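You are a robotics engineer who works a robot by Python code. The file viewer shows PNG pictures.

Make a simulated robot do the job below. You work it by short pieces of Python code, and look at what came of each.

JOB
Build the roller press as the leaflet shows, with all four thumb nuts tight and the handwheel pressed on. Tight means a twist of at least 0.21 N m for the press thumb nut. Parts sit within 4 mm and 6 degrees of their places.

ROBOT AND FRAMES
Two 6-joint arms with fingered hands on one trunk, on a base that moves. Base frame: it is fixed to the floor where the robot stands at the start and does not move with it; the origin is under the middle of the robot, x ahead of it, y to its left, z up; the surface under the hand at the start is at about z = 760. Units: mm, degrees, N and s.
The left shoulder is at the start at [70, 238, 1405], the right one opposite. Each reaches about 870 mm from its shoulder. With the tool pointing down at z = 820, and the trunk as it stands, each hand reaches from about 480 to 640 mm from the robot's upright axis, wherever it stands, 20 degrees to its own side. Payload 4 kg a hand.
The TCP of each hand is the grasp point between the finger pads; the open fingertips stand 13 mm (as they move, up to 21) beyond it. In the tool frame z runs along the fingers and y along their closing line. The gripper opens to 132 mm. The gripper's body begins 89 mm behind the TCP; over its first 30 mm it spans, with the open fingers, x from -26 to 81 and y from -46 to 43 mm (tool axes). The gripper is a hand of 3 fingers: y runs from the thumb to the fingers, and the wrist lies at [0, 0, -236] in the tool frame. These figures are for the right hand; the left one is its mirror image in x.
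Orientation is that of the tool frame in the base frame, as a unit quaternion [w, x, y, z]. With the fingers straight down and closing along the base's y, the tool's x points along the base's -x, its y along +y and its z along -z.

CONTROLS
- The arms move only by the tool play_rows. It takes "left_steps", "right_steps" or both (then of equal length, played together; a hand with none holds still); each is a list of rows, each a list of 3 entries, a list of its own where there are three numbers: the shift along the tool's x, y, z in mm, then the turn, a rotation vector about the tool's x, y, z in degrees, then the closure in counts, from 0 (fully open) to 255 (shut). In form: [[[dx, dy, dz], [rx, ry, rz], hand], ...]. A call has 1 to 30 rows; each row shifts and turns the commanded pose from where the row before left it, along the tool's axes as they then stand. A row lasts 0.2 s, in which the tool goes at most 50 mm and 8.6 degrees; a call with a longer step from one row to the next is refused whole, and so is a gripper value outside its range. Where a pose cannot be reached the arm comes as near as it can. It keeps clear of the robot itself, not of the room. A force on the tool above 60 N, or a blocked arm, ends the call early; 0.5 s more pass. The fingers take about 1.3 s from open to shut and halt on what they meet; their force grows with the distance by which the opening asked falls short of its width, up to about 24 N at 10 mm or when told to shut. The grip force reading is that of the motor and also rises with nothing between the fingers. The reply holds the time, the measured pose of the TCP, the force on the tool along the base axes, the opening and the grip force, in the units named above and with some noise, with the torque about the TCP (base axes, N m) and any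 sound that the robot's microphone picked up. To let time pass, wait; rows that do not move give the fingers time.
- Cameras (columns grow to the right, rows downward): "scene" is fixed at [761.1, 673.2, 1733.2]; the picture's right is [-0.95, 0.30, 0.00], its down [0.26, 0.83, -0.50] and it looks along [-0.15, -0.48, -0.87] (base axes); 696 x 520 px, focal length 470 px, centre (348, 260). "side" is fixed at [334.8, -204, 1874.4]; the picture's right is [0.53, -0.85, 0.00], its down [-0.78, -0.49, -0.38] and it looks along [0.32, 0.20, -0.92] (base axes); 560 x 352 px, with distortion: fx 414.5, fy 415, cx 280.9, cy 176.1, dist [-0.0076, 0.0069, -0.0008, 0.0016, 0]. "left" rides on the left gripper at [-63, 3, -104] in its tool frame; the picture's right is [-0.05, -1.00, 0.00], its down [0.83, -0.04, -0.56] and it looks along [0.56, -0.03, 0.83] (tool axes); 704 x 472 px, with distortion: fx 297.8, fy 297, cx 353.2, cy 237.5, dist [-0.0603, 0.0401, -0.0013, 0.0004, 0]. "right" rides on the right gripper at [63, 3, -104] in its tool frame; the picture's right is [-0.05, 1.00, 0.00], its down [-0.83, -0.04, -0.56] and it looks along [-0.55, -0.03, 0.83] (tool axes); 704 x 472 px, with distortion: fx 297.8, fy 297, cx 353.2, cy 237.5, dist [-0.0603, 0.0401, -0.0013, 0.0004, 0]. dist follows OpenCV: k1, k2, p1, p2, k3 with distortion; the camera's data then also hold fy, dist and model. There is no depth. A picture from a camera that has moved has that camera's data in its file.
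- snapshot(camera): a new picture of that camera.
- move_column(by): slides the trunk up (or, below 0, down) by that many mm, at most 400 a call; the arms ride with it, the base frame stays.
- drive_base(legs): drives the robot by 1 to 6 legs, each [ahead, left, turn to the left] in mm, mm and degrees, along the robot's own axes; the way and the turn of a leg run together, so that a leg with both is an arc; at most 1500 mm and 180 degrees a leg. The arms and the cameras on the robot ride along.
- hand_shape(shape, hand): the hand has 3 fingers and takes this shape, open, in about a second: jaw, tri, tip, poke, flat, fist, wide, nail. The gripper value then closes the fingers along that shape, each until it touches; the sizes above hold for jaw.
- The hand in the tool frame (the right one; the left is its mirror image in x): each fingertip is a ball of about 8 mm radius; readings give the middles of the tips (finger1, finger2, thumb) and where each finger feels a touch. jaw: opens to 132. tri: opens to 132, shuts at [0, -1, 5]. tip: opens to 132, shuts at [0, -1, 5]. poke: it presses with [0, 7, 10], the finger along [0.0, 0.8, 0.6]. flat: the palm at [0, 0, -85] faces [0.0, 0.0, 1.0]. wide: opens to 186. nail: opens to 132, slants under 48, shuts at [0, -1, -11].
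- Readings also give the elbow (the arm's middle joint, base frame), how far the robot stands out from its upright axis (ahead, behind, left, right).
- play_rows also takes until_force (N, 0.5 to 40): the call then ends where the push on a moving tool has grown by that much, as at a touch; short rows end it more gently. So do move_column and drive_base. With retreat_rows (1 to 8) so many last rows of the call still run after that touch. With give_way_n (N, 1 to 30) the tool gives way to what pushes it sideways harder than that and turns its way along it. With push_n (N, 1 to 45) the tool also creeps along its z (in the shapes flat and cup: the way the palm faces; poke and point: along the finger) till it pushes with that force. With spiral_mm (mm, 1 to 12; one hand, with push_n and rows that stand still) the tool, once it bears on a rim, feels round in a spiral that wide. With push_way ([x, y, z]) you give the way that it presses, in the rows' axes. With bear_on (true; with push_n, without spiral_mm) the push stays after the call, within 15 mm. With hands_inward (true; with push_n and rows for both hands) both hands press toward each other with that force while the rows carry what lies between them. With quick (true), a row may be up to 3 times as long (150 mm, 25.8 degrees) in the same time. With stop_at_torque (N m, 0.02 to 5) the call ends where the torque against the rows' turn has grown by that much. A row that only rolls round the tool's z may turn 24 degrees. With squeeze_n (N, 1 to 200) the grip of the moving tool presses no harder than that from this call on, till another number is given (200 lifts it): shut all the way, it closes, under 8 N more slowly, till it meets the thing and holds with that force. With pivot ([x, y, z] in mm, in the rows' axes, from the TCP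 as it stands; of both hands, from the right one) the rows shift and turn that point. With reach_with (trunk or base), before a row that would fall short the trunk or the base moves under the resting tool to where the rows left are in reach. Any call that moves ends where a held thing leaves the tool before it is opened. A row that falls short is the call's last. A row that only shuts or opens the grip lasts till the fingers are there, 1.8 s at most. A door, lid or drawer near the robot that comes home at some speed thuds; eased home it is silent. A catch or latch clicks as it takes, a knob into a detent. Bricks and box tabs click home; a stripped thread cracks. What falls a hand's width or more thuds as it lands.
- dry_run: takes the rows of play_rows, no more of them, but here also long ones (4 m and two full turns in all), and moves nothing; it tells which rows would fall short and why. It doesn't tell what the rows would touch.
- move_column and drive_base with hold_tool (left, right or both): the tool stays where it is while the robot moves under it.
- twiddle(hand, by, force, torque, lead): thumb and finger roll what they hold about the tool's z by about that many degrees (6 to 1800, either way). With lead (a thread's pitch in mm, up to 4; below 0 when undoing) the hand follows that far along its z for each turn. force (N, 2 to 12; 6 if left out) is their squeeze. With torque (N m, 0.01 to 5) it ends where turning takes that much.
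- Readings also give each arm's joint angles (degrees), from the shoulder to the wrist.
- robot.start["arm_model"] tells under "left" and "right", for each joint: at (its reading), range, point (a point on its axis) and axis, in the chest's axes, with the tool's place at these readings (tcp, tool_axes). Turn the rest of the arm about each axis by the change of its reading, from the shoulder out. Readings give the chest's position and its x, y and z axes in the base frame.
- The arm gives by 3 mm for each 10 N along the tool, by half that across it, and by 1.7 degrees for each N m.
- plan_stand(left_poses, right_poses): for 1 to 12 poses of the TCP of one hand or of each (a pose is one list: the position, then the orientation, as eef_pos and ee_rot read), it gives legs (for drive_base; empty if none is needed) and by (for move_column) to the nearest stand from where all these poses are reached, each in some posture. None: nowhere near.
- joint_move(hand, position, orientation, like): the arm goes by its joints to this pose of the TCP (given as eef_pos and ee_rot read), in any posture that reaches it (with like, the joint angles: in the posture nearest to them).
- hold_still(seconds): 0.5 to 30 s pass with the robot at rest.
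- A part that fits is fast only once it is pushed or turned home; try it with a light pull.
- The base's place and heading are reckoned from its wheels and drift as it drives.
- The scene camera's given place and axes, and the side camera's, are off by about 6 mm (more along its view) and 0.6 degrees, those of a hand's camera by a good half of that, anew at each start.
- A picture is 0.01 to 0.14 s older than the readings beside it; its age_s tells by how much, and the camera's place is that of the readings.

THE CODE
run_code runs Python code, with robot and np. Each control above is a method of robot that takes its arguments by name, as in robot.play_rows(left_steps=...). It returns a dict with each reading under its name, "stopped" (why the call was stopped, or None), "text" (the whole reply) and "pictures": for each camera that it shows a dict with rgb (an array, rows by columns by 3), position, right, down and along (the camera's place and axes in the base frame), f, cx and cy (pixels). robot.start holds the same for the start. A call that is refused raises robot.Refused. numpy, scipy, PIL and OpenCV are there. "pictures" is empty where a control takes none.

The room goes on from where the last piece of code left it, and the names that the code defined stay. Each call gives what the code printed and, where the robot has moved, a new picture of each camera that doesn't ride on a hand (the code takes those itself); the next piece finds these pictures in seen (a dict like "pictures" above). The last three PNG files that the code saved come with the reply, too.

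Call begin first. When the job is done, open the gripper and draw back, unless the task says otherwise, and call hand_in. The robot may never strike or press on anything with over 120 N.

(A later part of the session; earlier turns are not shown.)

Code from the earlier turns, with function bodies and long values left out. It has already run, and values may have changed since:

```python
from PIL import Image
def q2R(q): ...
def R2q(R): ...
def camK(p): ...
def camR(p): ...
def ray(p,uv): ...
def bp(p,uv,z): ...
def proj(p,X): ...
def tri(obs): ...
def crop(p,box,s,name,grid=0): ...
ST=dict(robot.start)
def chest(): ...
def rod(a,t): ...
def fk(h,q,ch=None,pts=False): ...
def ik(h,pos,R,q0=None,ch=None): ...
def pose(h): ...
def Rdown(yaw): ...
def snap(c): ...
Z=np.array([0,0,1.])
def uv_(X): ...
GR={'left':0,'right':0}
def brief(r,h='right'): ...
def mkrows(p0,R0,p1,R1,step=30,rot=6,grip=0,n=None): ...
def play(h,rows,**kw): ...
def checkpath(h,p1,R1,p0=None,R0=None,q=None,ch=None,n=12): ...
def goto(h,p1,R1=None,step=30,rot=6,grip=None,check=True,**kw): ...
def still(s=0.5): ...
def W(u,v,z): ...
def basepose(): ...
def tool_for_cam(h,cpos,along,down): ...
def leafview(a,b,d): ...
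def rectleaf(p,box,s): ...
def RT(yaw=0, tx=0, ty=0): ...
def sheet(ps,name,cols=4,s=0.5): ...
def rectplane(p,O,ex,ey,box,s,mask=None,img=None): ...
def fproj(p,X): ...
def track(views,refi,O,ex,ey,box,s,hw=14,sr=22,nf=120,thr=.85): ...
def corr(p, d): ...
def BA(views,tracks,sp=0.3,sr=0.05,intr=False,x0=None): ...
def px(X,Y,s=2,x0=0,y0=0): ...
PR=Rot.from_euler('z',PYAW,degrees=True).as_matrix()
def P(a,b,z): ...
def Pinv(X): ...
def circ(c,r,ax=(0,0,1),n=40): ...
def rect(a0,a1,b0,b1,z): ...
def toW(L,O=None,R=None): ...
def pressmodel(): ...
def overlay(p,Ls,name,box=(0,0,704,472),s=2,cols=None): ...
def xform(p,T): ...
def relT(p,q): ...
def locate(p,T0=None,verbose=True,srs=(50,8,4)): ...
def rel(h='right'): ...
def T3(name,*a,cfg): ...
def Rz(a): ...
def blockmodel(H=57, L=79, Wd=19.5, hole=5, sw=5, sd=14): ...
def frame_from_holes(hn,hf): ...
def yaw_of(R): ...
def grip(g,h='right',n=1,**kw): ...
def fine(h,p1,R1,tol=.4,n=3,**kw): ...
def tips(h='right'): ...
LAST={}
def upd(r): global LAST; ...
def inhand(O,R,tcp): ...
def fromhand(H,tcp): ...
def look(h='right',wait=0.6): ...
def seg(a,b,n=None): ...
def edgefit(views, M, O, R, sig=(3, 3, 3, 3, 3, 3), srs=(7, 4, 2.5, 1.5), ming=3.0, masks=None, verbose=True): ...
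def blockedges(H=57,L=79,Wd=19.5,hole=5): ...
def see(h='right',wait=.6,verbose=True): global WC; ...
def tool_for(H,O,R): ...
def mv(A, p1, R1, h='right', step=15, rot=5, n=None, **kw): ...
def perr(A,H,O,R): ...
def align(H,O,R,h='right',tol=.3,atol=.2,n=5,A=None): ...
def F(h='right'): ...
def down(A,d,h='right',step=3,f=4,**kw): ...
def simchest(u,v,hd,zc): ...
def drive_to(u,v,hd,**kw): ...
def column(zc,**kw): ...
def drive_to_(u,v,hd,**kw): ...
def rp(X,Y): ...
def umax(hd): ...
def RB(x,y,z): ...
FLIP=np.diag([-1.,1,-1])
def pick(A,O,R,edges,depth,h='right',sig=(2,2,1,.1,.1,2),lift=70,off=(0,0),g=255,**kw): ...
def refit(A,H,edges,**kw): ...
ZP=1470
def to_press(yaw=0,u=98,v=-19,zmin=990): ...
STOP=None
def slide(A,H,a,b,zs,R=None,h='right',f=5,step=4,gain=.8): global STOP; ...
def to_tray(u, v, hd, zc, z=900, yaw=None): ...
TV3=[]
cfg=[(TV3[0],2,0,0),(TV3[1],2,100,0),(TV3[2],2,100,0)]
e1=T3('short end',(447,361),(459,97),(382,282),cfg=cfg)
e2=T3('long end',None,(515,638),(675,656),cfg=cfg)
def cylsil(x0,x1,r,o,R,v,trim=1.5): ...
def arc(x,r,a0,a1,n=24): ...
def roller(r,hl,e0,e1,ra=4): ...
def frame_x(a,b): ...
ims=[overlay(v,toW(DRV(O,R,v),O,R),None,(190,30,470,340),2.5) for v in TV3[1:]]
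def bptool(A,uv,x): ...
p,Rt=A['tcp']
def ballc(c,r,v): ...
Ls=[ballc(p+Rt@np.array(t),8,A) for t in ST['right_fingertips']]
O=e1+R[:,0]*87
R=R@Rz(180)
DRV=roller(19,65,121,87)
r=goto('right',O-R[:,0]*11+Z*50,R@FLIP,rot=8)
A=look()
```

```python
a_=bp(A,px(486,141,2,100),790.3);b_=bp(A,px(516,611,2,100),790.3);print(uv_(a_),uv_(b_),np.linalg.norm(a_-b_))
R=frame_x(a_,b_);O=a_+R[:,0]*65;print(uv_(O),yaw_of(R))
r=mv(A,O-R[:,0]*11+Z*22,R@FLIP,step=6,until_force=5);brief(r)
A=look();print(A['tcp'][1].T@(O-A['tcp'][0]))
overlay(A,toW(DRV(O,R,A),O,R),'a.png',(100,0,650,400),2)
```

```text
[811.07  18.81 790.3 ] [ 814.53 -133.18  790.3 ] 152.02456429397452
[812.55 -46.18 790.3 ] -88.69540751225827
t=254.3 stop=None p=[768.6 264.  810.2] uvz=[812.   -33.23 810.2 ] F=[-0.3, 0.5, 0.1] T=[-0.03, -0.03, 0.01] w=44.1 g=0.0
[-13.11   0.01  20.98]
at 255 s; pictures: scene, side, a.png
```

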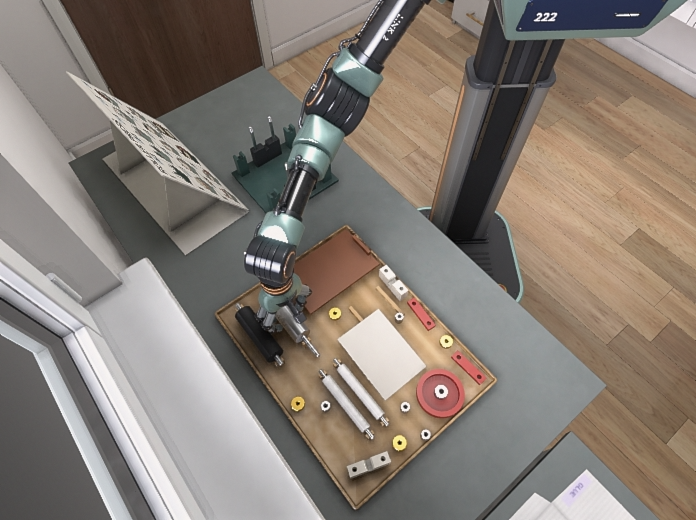

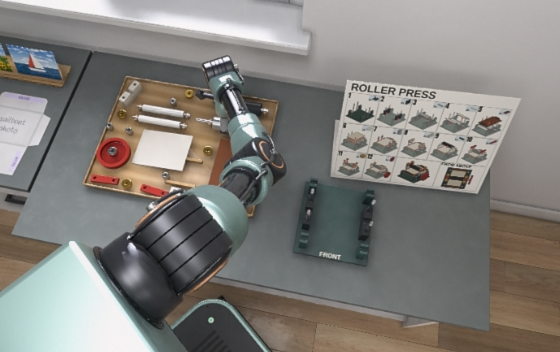

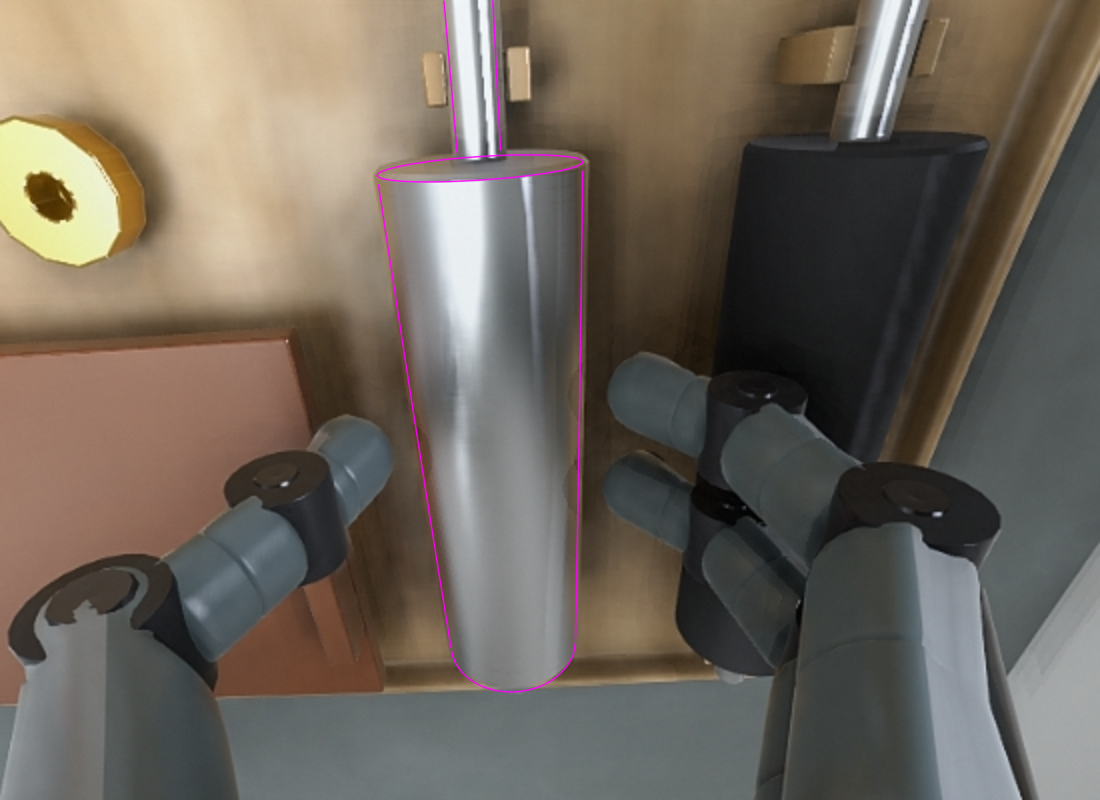

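```python
A,H=pick(A,O,R,None,-2.5,off=(-11,0),lift=80)
H2=refit(A,H,DRV,sig=(2,1,1,.01,2,1.5),srs=(4,2.5,1.5))
overlay(A,toW(DRV(*fromhand(H2,A['tcp']),A),*fromhand(H2,A['tcp'])),'a.png',(100,0,650,400),2)
```

```text
before grip [0.36 0.71 6.62]
35.3 23.7 [[11.3, 25.2, 5.4], [-11.7, 24.4, 4.8], [0.0, -25.5, 3.8]] {'right_touch': [[11.5, 19.8, 3.9], [-12.0, 20.2, 3.8], [-0.6, -19.8, 2.6]]}
  F [-0.54  0.19  0.06]
  lifted F [ 0.46  0.14 -4.59] None
35.2 24.0 [[11.3, 25.2, 5.4], [-11.7, 24.4, 4.8], [0.0, -25.5, 3.8]] {'right_touch': [[11.6, 20.4, 4.2], [-12.0, 20.1, 5.0], [-0.3, -20.0, 3.7]]}
fit [-0.46 -0.84 -1.85  0.    1.94 -0.47] n 201 med 0.31
  H [-9.5  -0.61  2.92] [0.11 1.91 0.36]
at 263 s; pictures: scene, side, a.png
```

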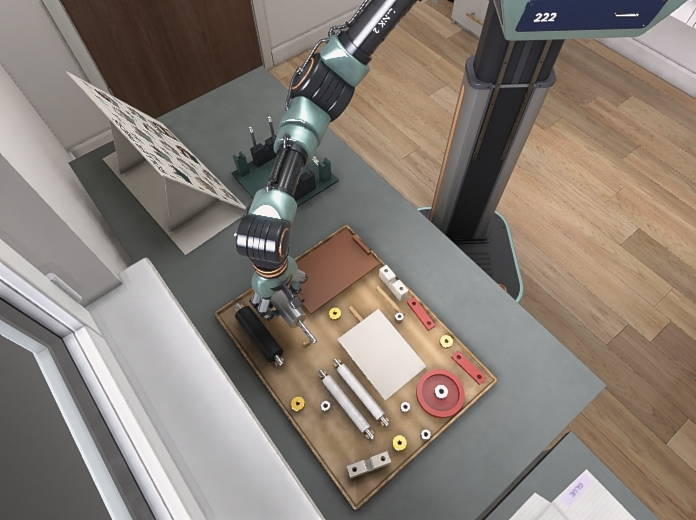

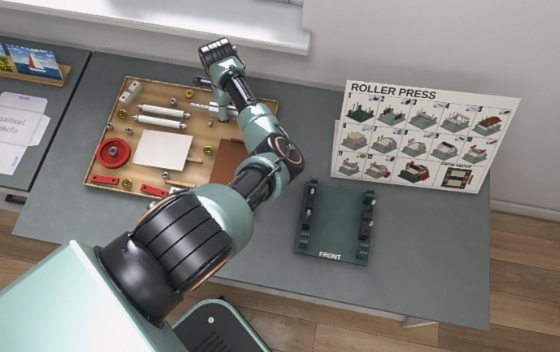

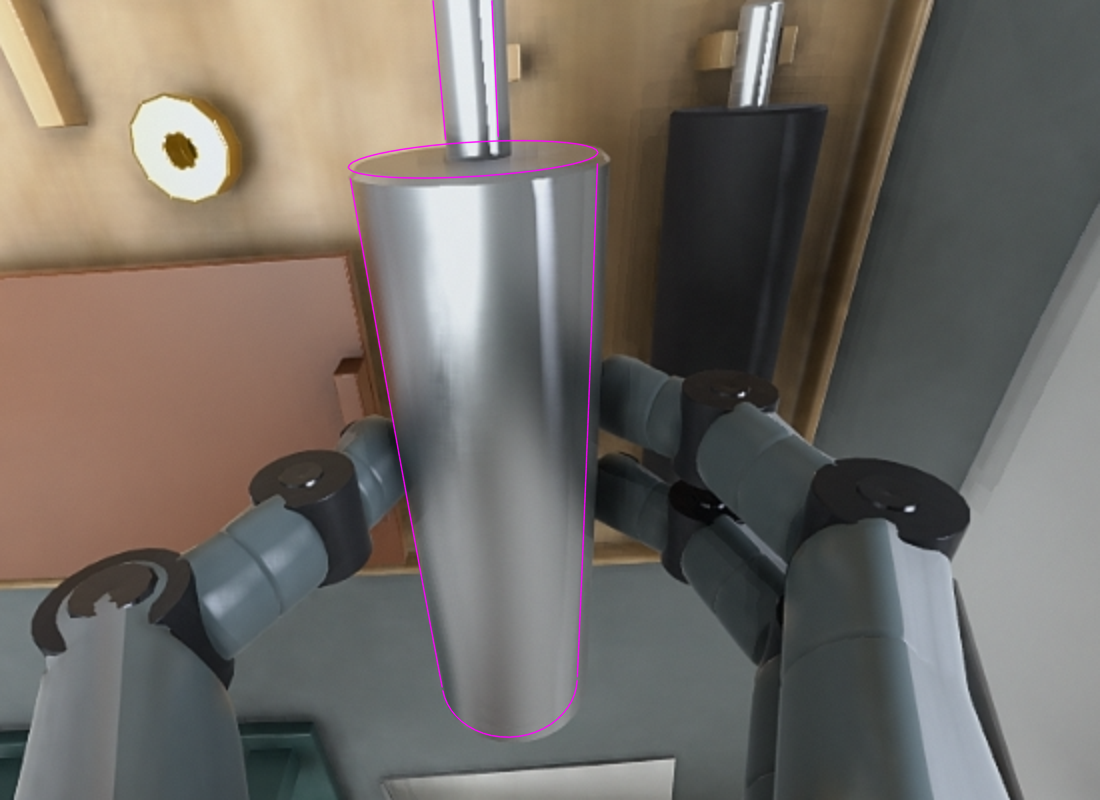

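```python
DRV=roller(20,65,121,87)
H=(np.array([-10,0,3.]),FLIP.copy())
H=refit(A,H,DRV,sig=(2,.5,1,.01,2,1),srs=(3,2,1.5))
def to_press(yaw=0,u=98,v=-19,hd=0,zmin=990):
    p,Rt=pose('right');zc=ST['chest position'][2]
    z=max(p[2],zmin-(ZP-zc))
    if z>p[2]+2: goto('right',[p[0],p[1],z],Rt,step=20)
    b,t=basepose()
    r=goto('right',RB(480,-385,z),Rt,step=25,rot=7)
    if r['stopped']: raise Exception(r['stopped'])
    column(ZP)
    if yaw is not None:
        # roll to the wanted yaw (as it will be after the drive), by the way the wrist allows
        p,Rt=pose('right');cur=np.degrees(np.arctan2(-Rt[1,0],-Rt[0,0]))
        d=(t+yaw-hd-cur+180)%360-180;q7=ST['right_joint angles'][6]
        if abs(q7-d)>165: d-=360*np.sign(d)
        n=int(np.ceil(abs(d)/12));
        if abs(d)>1: r=play('right',[[[0,0,0],[0,0,float(-d/n)],GR['right']]]*n)
    drive_to_(u,v,hd)
    brief(LAST);print(ST['right_joint angles'])
to_press(yaw=70,v=-170,hd=25)
r=goto('right',P(-20,-10,215),RT(60));A=see()
H=refit(A,H,DRV,sig=(2,.5,1,.01,2,1),srs=(3,2,1.5))
def built():
    return pressmodel()+toW(blockmodel(),P(0,-77,57),PR)+toW(blockmodel(),P(0,77,57),PR)
overlay(A,built()+toW(DRV(*fromhand(H,A['tcp']),A),*fromhand(H,A['tcp'])),'a.png')
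```

```text
fit [-0.04  0.28 -0.73 -0.    0.67  0.32] n 195 med 0.45
  H [-9.96  0.28  3.73] [ 0.    0.67 -0.32]
base [ 103.47 -163.24    0.  ] 25.3 None
t=274.7 stop=None p=[761.  -30.2 992.7] uvz=[ 698.05 -304.57  992.7 ] F=[0.0, -0.8, -4.4] T=[-0.05, -0.03, 0.04] w=35.2 g=23.9
   right_touch [[10.5, 19.8, 4.3], [-11.9, 19.9, 5.0], [-0.1, -20.5, 3.7]]
[12.4, 23.7, 0.0, 89.4, 23.7, -101.7, -135.4]
locate n 53 med 0.04 shift at tcp [-1.83 -3.39  0.58] rot [-0.08  0.08 -0.4 ]
fit [-0.28 -0.86  0.18 -0.    2.73 -0.26] n 219 med 0.29
  H [-9.68 -0.58  3.55] [ 0.01  3.4  -0.06]
at 277 s; pictures: scene, side, a.png
```

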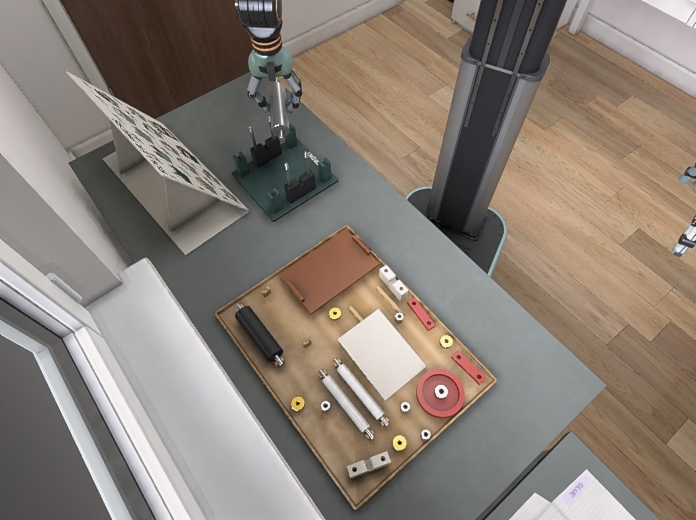

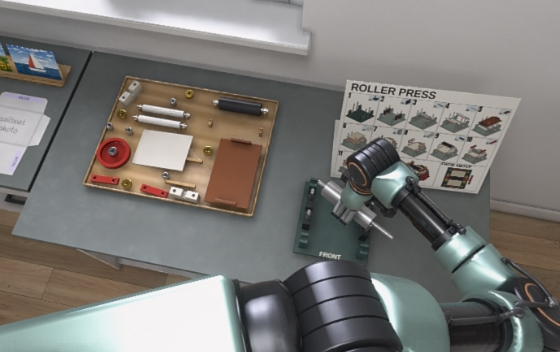

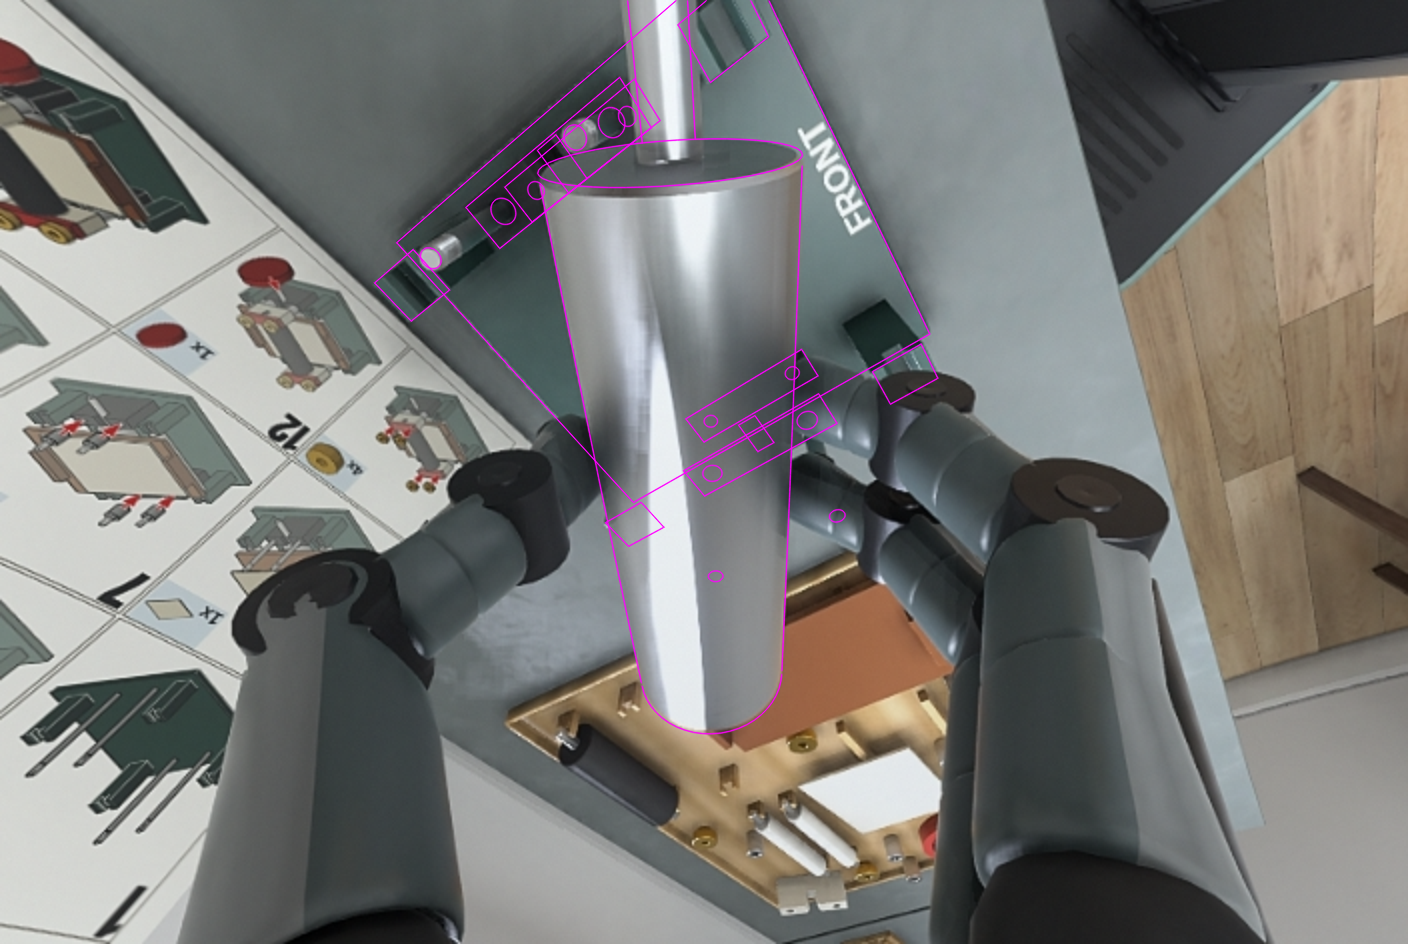

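```python
DRV=roller(20,65,121,87,4.5)
RD=PR@Rz(90)
r=mv(A,*tool_for(H,P(0,0,185),RD),rot=6);A=see()
H=refit(A,H,DRV,sig=(2,.5,1,.01,2,1),srs=(3,2,1.5))
r=mv(A,*tool_for(H,P(0,0,80),RD),step=12,until_force=6);brief(r);A=see()
H=refit(A,H,DRV,sig=(2,.5,1,.01,2,1),srs=(3,2,1.5));print(perr(A,H,P(0,0,80),RD),ST['right_joint angles'])
overlay(A,built()+toW(DRV(*fromhand(H,A['tcp']),A),*fromhand(H,A['tcp'])),'a.png')
```

```text
locate n 24 med 0.05 shift at tcp [-3.07 -2.98  0.23] rot [-0.02  0.08 -0.27]
fit [-0.3   0.01 -0.29  0.    0.74 -0.06] n 207 med 0.24
  H [-9.37 -0.57  3.82] [0.01 4.14 0.  ]
t=284.1 stop=None p=[ 692.  -156.6  856.1] uvz=[ 587.85 -397.27  856.1 ] F=[-0.6, 0.6, -4.1] T=[-0.06, -0.01, 0.01] w=34.7 g=23.3
   right_touch [[12.4, 19.3, 4.4], [-11.0, 19.4, 4.5], [0.2, -21.6, 4.8]]
locate: too few 4
fit [ 0.04 -0.04  0.05 -0.   -0.05 -0.07] n 218 med 0.28
  H [-9.41 -0.61  3.78] [0.01 4.09 0.07]
(array([-0.02,  1.31,  0.67]), array([0.48, 0.2 , 0.03])) [-13.5, 32.3, 0.0, 87.7, 37.0, -72.8, -158.0]
at 285 s; pictures: scene, side, a.png
```

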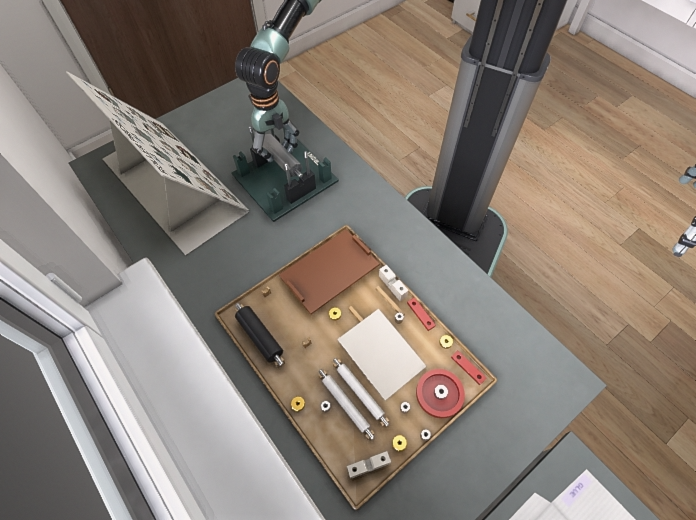

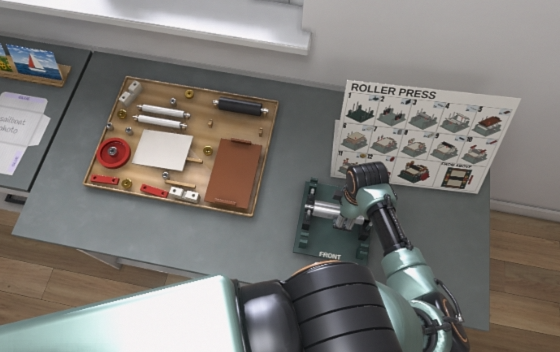

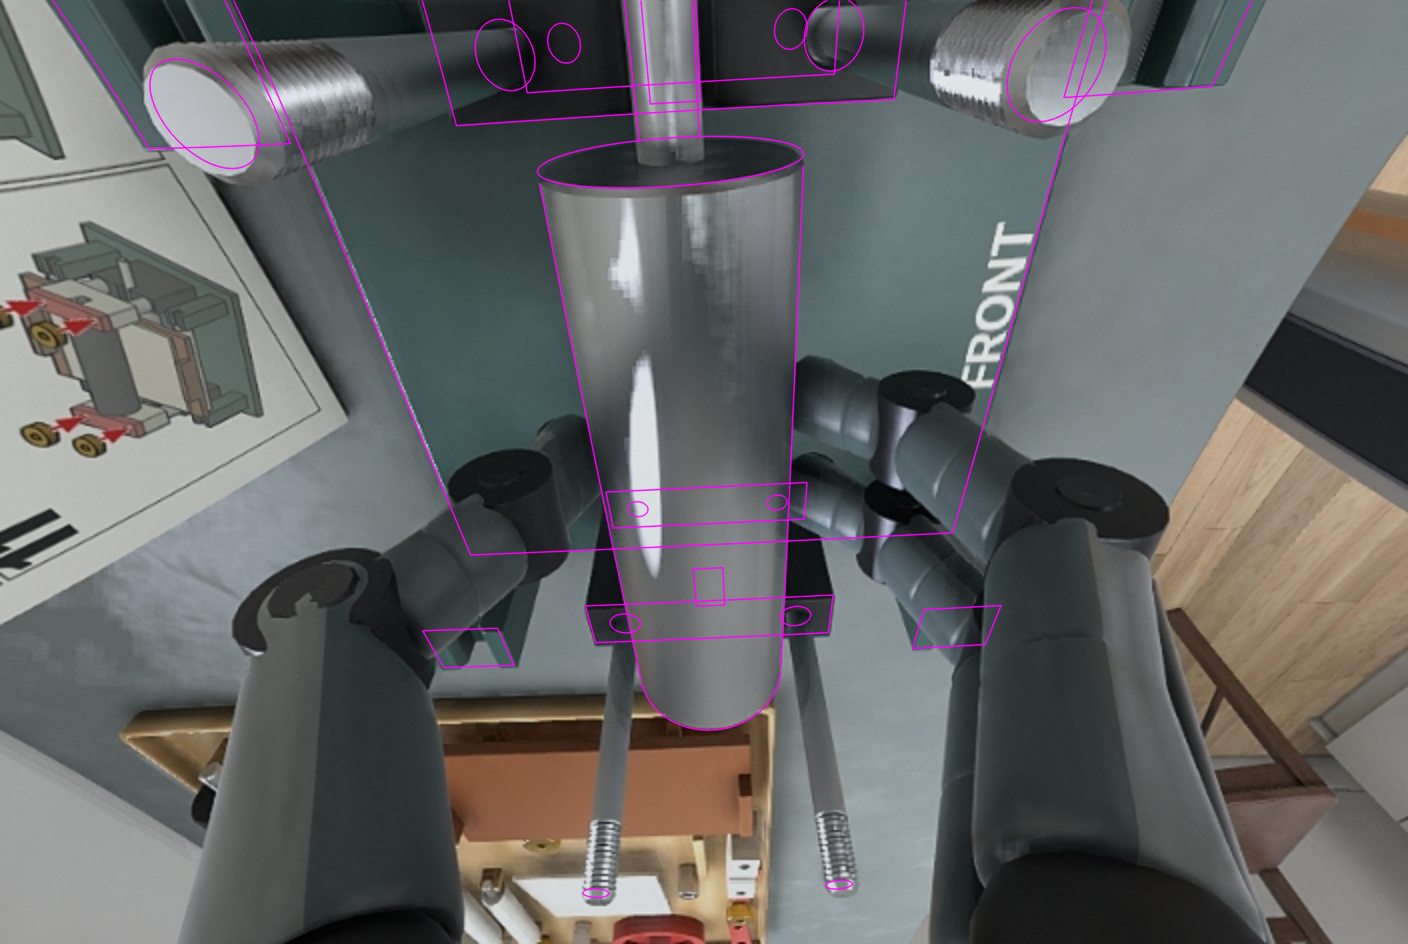

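```python
A=slide(A,H,0,0,[66,56],R=RD,f=4,step=3)
if not STOP: A=slide(A,H,0,0,[46],R=RD,f=3,step=1.5)
H2=refit(A,H,DRV,sig=(2,.5,1,.01,2,1),srs=(3,2,1.5));print(perr(A,H2,P(0,0,48),RD))
overlay(A,built()+toW(DRV(*fromhand(H2,A['tcp']),A),*fromhand(H2,A['tcp'])),'a.png',s=1.5)
```

```text
locate: too few 2
z 66  F [-0.15  0.13 -4.69] err [-0.95  2.01  0.48] [-0.03 -0.01  0.02]
locate: too few 2
z 56  F [-0.3   0.1  -4.82] err [-0.53  0.85 -1.18] [0.01 0.04 0.08]
locate: too few 1
z 46 STOP [-0.48 -0.13 -4.8 ] F [-0.16 -0.43 -4.01] err [ 2.3  -0.24  2.22] [-0.07 -0.04  0.03]
fit [-0.1   0.23  0.04  0.    0.08 -0.05] n 209 med 0.26
  H [-9.32 -0.38  3.73] [0.02 4.16 0.12]
(array([ 2.07, -0.35,  0.26]), array([-0.15, -0.04, -0.02]))
at 292 s; pictures: scene, side, a.png
```

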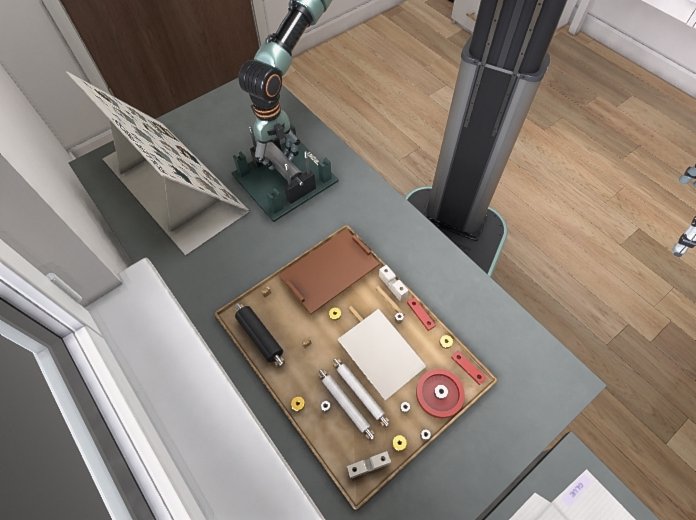

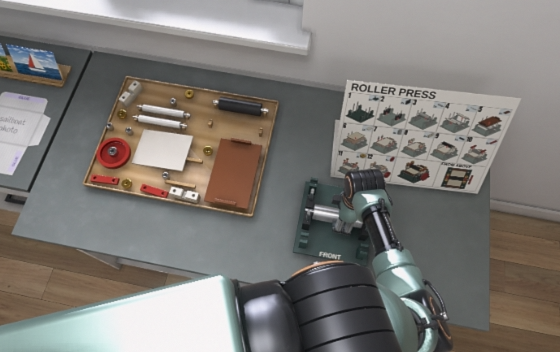

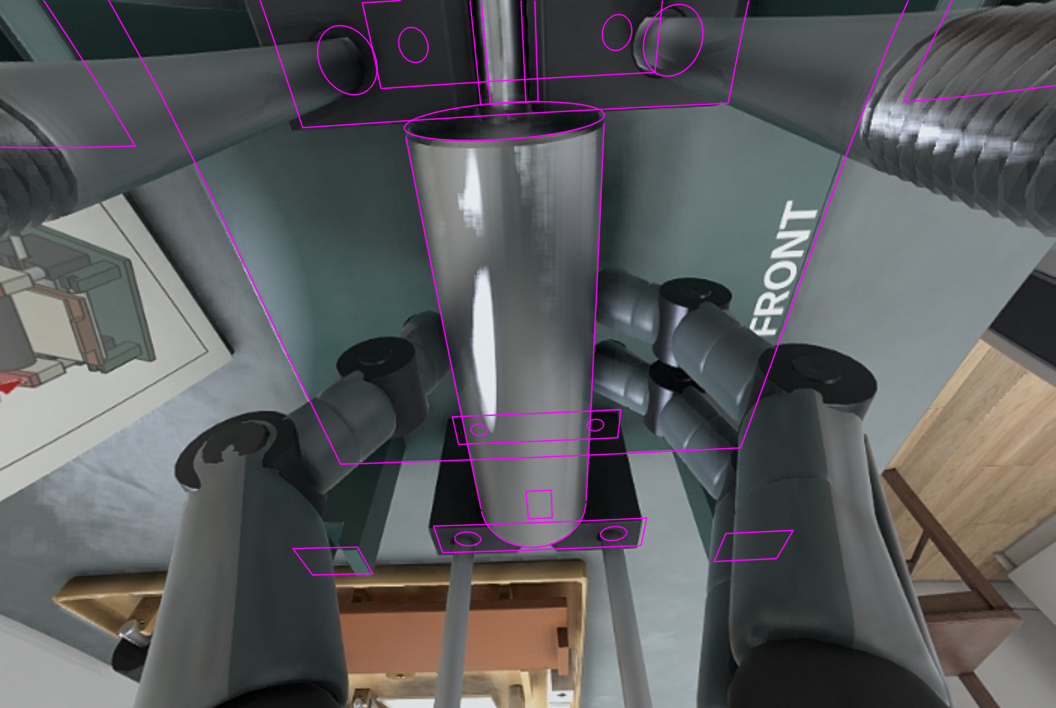

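```python
r=grip(150,n=2);brief(r)
r=mv(A,A['tcp'][0]+Z*150,A['tcp'][1],step=15);brief(r)
r=goto('right',P(-10,0,205),RT(0),rot=8)
A=see()
o,r_=edgefit(A,DRV,P(0,0,48),RD,sig=(2,1,2,.01,.5,1),srs=(3,2,1.5));print(Pinv(o))
overlay(A,built()+toW(DRV(P(0,0,48),RD,A),P(0,0,48),RD),'a.png',(100,0,600,300),2.4)
```

```text
t=293.3 stop=None p=[ 693.3 -156.5  824.3] uvz=[ 589.09 -397.65  824.3 ] F=[-1.1, -0.6, 0.2] T=[-0.01, 0.01, 0.01] w=54.1 g=0.0
t=295.8 stop=None p=[ 690.5 -156.5  973.2] uvz=[ 586.48 -396.63  973.2 ] F=[-0.5, 0.3, -0.1] T=[0.02, 0.0, -0.01] w=54.0 g=0.0
locate n 104 med 0.05 shift at tcp [-2.78 -3.81 -0.32] rot [-0.05 -0.08 -0.46]
fit [-0.83 -1.92 -1.81  0.    0.18  0.  ] n 283 med 0.25
[ 1.92 -0.83 46.19]
at 299 s; pictures: scene, side, a.png
```

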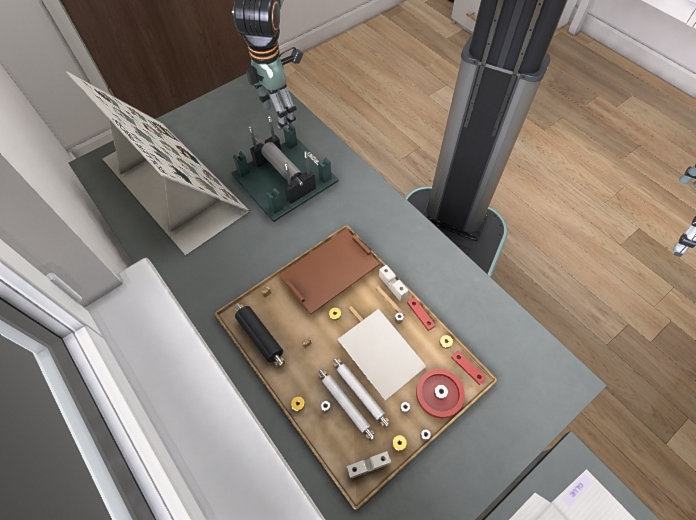

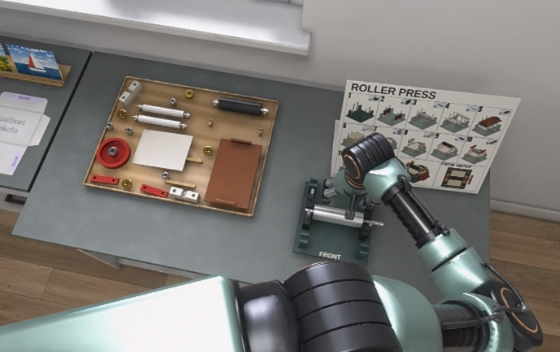

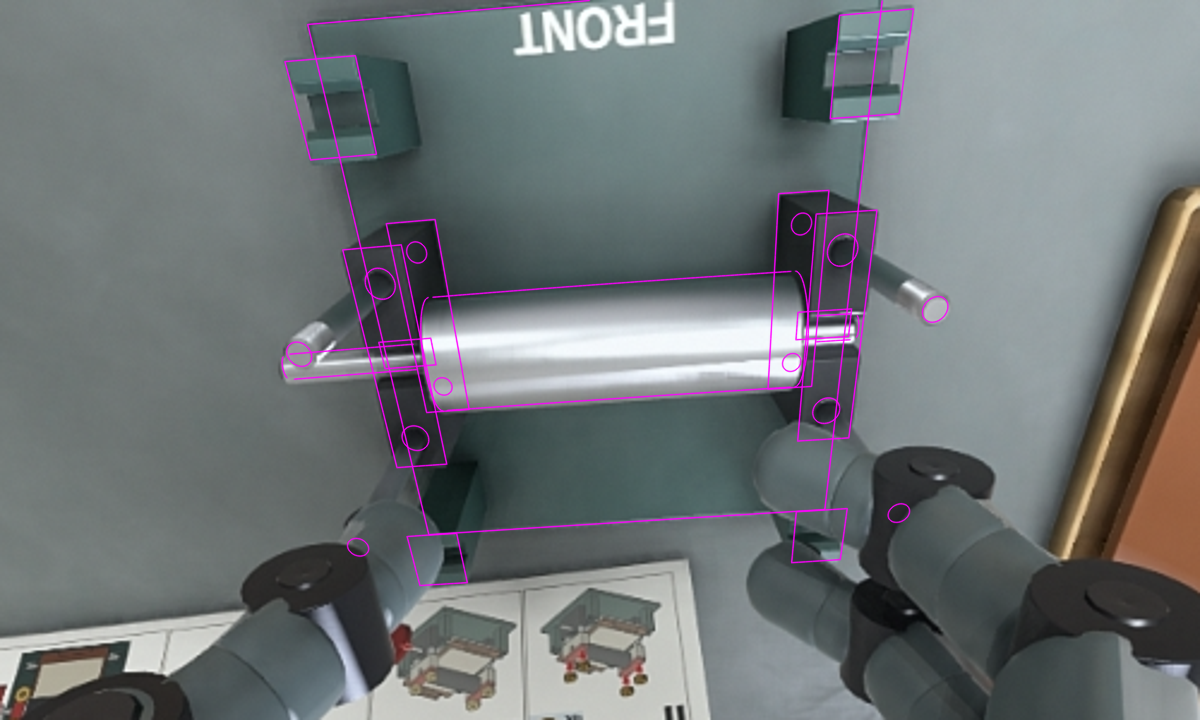

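```python
def to_tray(u,v,hd,zc,z=900,yaw=None):
    p,Rt=pose('right');b,t=basepose()
    if p[2]>940:
        r=goto('right',RB(480,-385,max(p[2],965)),Rt if yaw is None else Rdown(t+yaw-hd),step=25,rot=8)
        if r['stopped']: raise Exception(r['stopped'])
    drive_to_(u,v,hd)
    p,Rt=pose('right');d=zc-ST['chest position'][2]
    if p[2]+d<z-3:
        d1=min(0,z-p[2])
        if d1<-3: upd(robot.move_column(by=float(d1)))
        column(zc,hold_tool='right')
    else: column(zc)
    brief(LAST);print(ST['right_joint angles'])
to_tray(98,120,50,1370,z=880,yaw=0)
TV4=[]
for u,v,z,y in [(790,180,860,0),(800,175,850,-50),(803,185,850,-90)]:
    r=goto('right',W(u,v,z),RT(y),rot=7)
    if r['stopped']: brief(r);break
    TV4.append(look());print(ST['right_joint angles'])
crop(TV4[0],(100,50,650,300),2.4,'a.png',20);crop(TV4[2],(200,0,550,360),2.6,'b.png',20)
```

```text
base [ 88.25 116.5    0.  ] 51.1 None
t=306.8 stop=None p=[551.4 488.4 878.9] uvz=[691.15 254.74 878.9 ] F=[-0.1, -0.7, 0.2] T=[0.01, 0.02, 0.01] w=54.0 g=0.1
[13.1, 22.8, 0.0, 86.5, 22.7, -100.0, -41.3]
[18.6, 34.3, 0.0, 66.4, 32.5, -88.7, -52.0]
[19.7, 34.4, 0.0, 62.7, 32.1, -86.7, -4.2]
[21.8, 33.2, 0.0, 60.7, 30.6, -86.8, 35.3]
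at 314 s; pictures: scene, side, a.png, b.png
```

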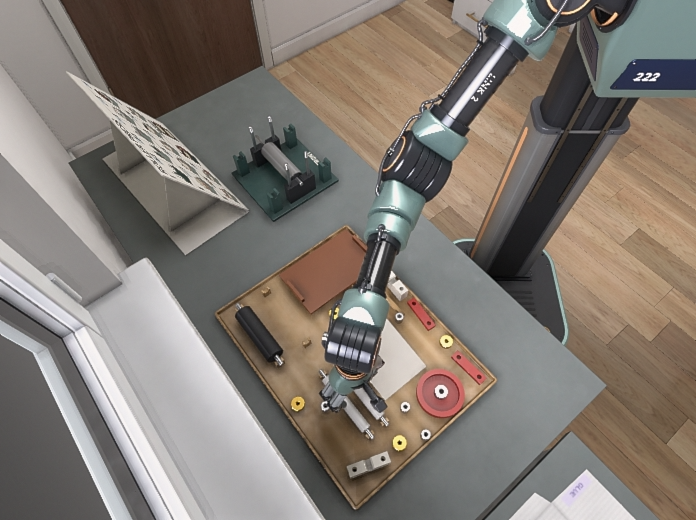

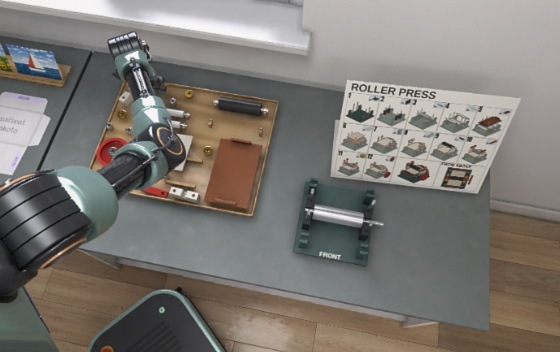

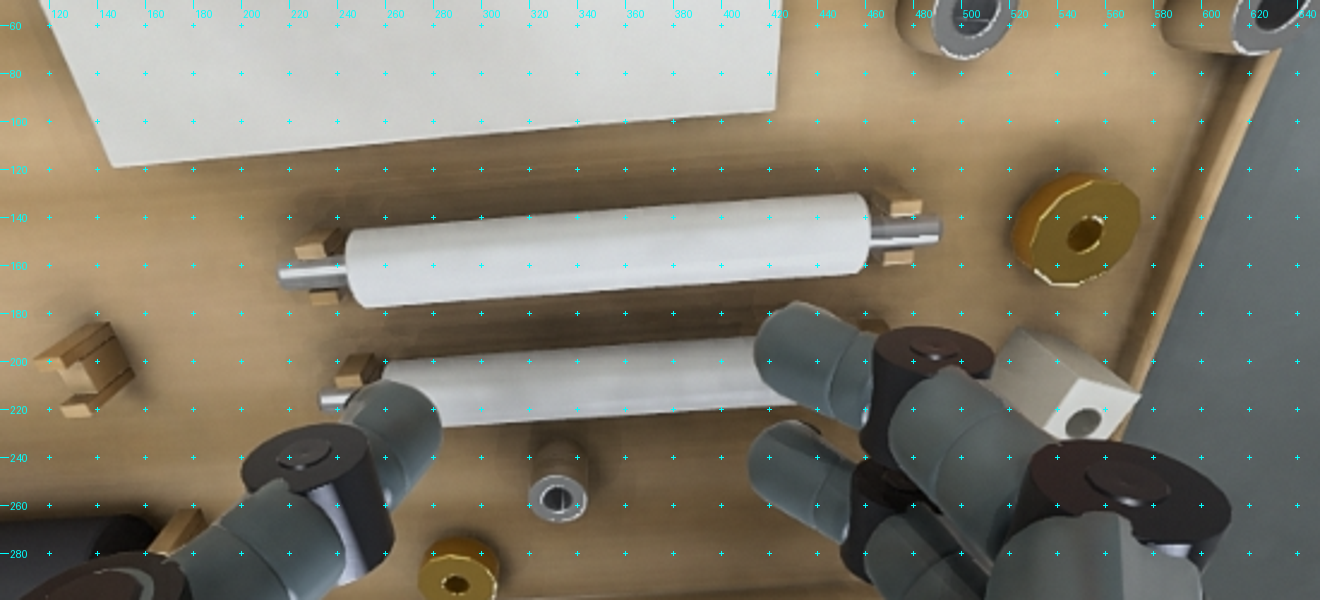

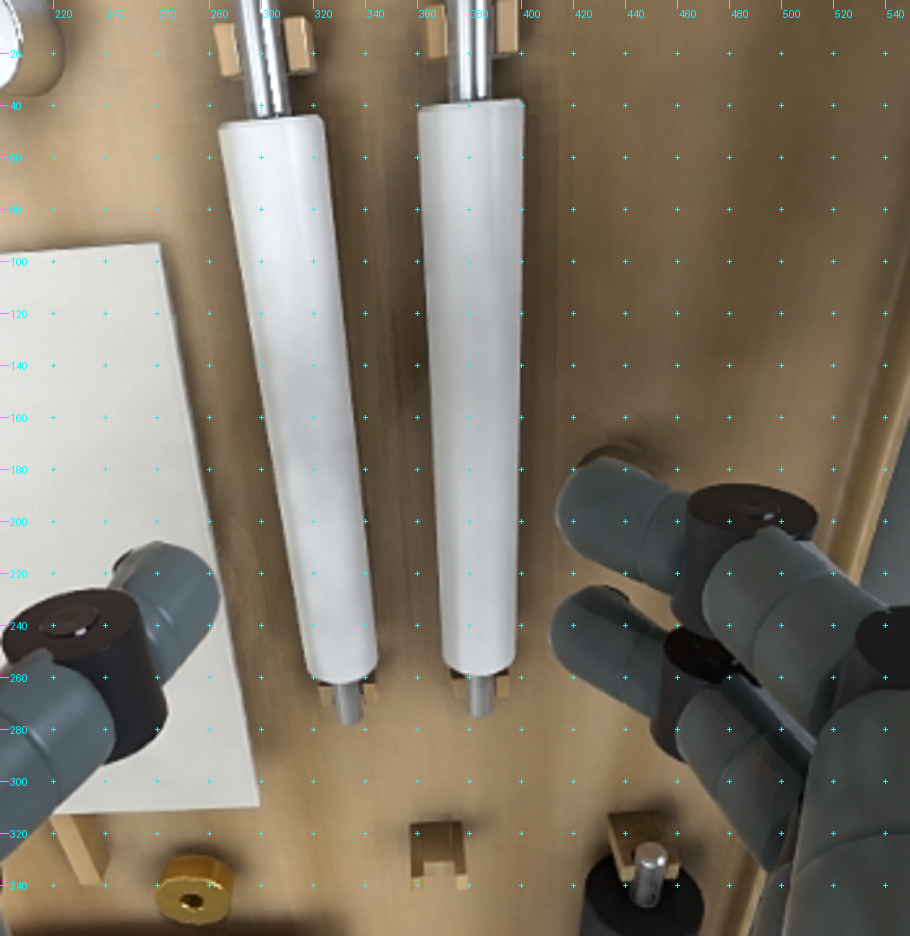

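```python
cfg=[(TV4[0],2.4,100,50),(TV4[2],2.6,200,0)]
a1=T3('idl1 R end',(279,277),(350,718),cfg=cfg)
a2=T3('idl2 R end',(320,401),(481,713),cfg=cfg)
b1=T3('idl1 L body',(867,233),(271,119),cfg=cfg)
T3('sheet FL',(776,110),(160,243),cfg=cfg)
print(uv_(bp(TV4[0],px(942,229,2.4,100,50),a1[2])),uv_(bp(TV4[2],px(471,101,2.6,200,0),a1[2])),uv_(bp(TV4[0],px(557,498,2.4,100,50),788)))
IDL=roller(10,65,87,87,4.3)
I1=(b1+(a1-b1)/np.linalg.norm(a1-b1)*65,frame_x(b1,np.r_[a1[:2],b1[2]]))
b2=bp(TV4[2],px(471,101,2.6,200,0),a1[2])
I2=(b2+(a2-b2)/np.linalg.norm(a2-b2)*65,frame_x(b2,np.r_[a2[:2],b2[2]]))
MK=np.ones((472,704),np.uint8)
I1=edgefit(TV4,IDL,*I1,sig=(3,3,3,.01,.2,2),srs=(4,2.5,1.5),ming=8);I2=edgefit(TV4,IDL,*I2,sig=(3,3,3,.01,.2,2),srs=(4,2.5,1.5),ming=8)
print(uv_(I1[0]),yaw_of(I1[1]),uv_(I2[0]),yaw_of(I2[1]))
overlay(TV4[2],toW(IDL(*I1,TV4[2]),*I1)+toW(IDL(*I2,TV4[2]),*I2),'a.png',(250,0,450,300),3)
```

```text
idl1 R end [788.01  98.05 780.52] [0.38, 0.31]
idl2 R end [826.25  98.21 780.25] [1.12, 1.02]
idl1 L body [784.77 249.11 782.47] [3.04, 3.99]
sheet FL [756.42 227.09 770.29] [1.83, 1.99]
[784.17 270.43 780.52] [823.53 248.78 780.52] [858.92 165.71 788.  ]
fit [ 1.23  0.15 -2.59 -0.   -0.06 -0.17] n 632 med 0.24
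fit [ 0.18 -0.02 -1.79  0.   -0.09  0.02] n 603 med 0.25
[786.34 182.9  779.03] -88.9424417529051 [824.69 183.61 778.61] -88.94273390044145
at 314 s; pictures: a.png
```

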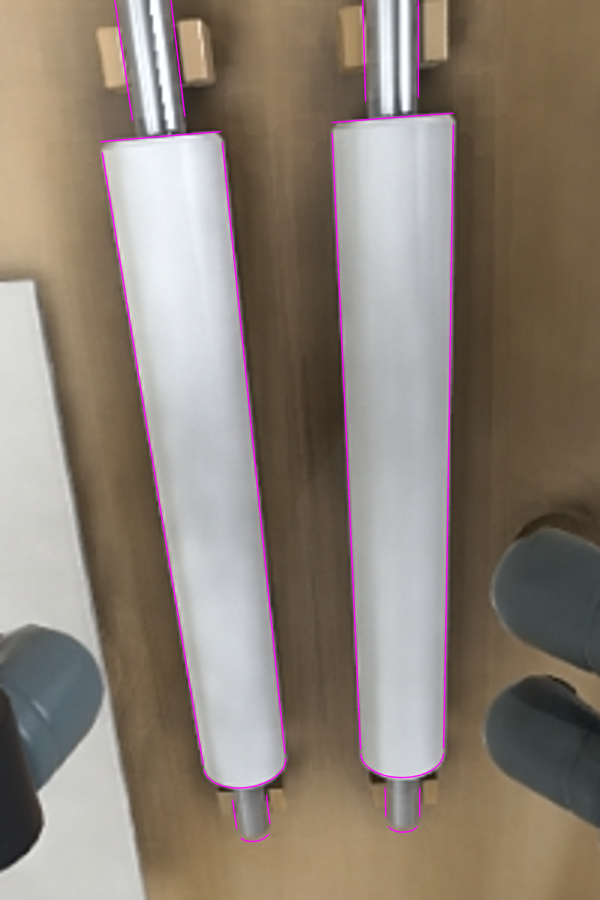

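```python
O,R=I1[0],I1[1]@Rz(180)
r=goto('right',O+Z*60,RT(0),rot=8);r=grip(206,n=2)
r=goto('right',O+Z*30,R@FLIP,rot=8);brief(r);print(ST['right_joint angles']);tips()
A=look()
O,R=edgefit(A,IDL,O,R,sig=(3,3,1,.01,.1,2),srs=(5,3,1.5),ming=8);print(uv_(O),yaw_of(R))
r=mv(A,O+R[:,1]*1+Z*17,R@FLIP,step=5,until_force=5)
A=look()
O,R=edgefit(A,IDL,O,R,sig=(3,3,1,.01,.1,2),srs=(5,3,1.5),ming=8);print(uv_(O),yaw_of(R),A['tcp'][1].T@(O-A['tcp'][0]))
overlay(A,toW(IDL(O,R,A),O,R),'a.png',(200,0,520,380),2.6)
```

```text
t=320.8 stop=None p=[665.3 455.8 807. ] uvz=[785.42 182.99 807.  ] F=[0.4, 0.4, 0.2] T=[-0.01, -0.04, -0.04] w=25.2 g=0.0
[20.0, 30.2, 0.0, 57.1, 28.2, -81.2, -146.3]
25.2 0.0 [[12.2, 20.7, 4.9], [-12.2, 20.3, 4.8], [-0.2, -21.2, 4.6]] {}
fit [ 0.08  1.41  1.61 -0.    0.56 -0.16] n 247 med 0.25
[784.92 182.96 780.64] 90.900285019493
fit [ 0.94  0.49 -0.36 -0.    0.    0.06] n 242 med 0.24
[784.41 183.89 780.27] 90.96464311584467 [-0.2  -0.82 16.99]
at 323 s; pictures: scene, side, a.png
```

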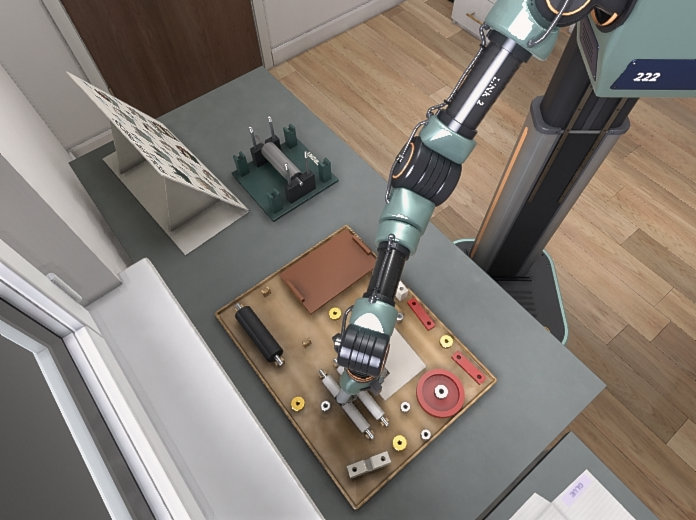

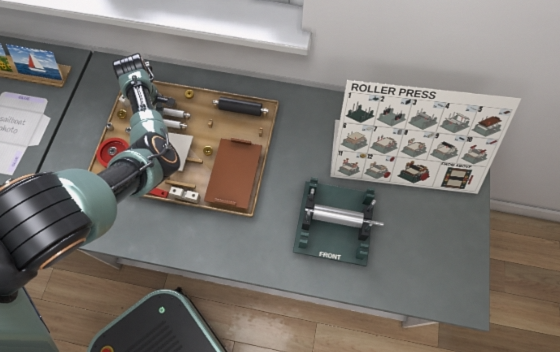

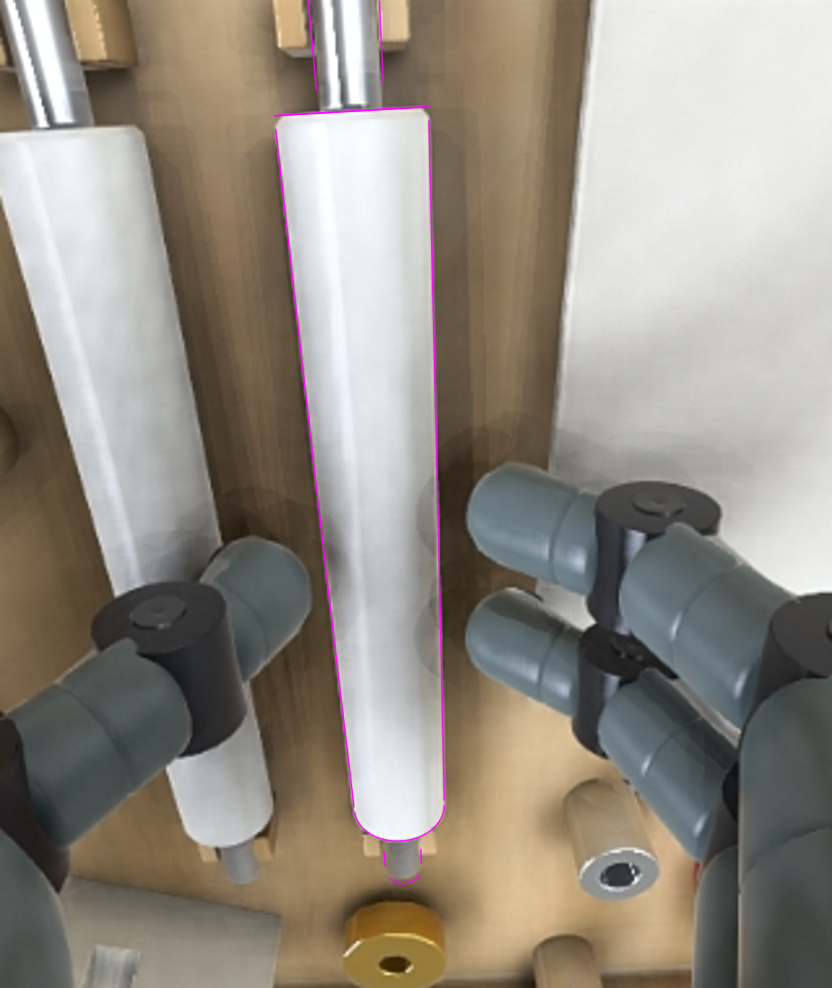

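```python
A,H=pick(A,O,R,None,-3.7,off=(0,.8),lift=80)
H=refit(A,H,IDL,sig=(2,1,1,.01,2,1.5),srs=(4,2.5,1.5),ming=8)
overlay(A,toW(IDL(*fromhand(H,A['tcp']),A),*fromhand(H,A['tcp'])),'a.png',(150,0,600,400),1.8)
```

```text
before grip [-1.14 -2.2   5.54]
17.2 24.1 [[12.1, 15.8, 5.0], [-11.7, 16.7, 5.3], [0.0, -14.5, 3.0]] {'right_touch': [[12.0, 11.0, 4.9], [-12.5, 10.7, 5.1], [-0.3, -9.4, 2.7]]}
  F [-1.4  -0.56  1.12]
  lifted F [ 0.12 -0.3  -1.01] None
17.2 24.5 [[12.1, 15.8, 5.0], [-11.7, 16.7, 5.3], [0.0, -14.5, 3.0]] {'right_touch': [[12.3, 10.4, 4.3], [-12.4, 11.4, 4.4], [-0.1, -8.6, 2.8]]}
fit [-0.64 -0.53 -0.09  0.   -0.11 -0.31] n 194 med 0.25
  H [1.17 1.32 4.17] [0.13 0.02 0.1 ]
at 331 s; pictures: scene, side, a.png
```

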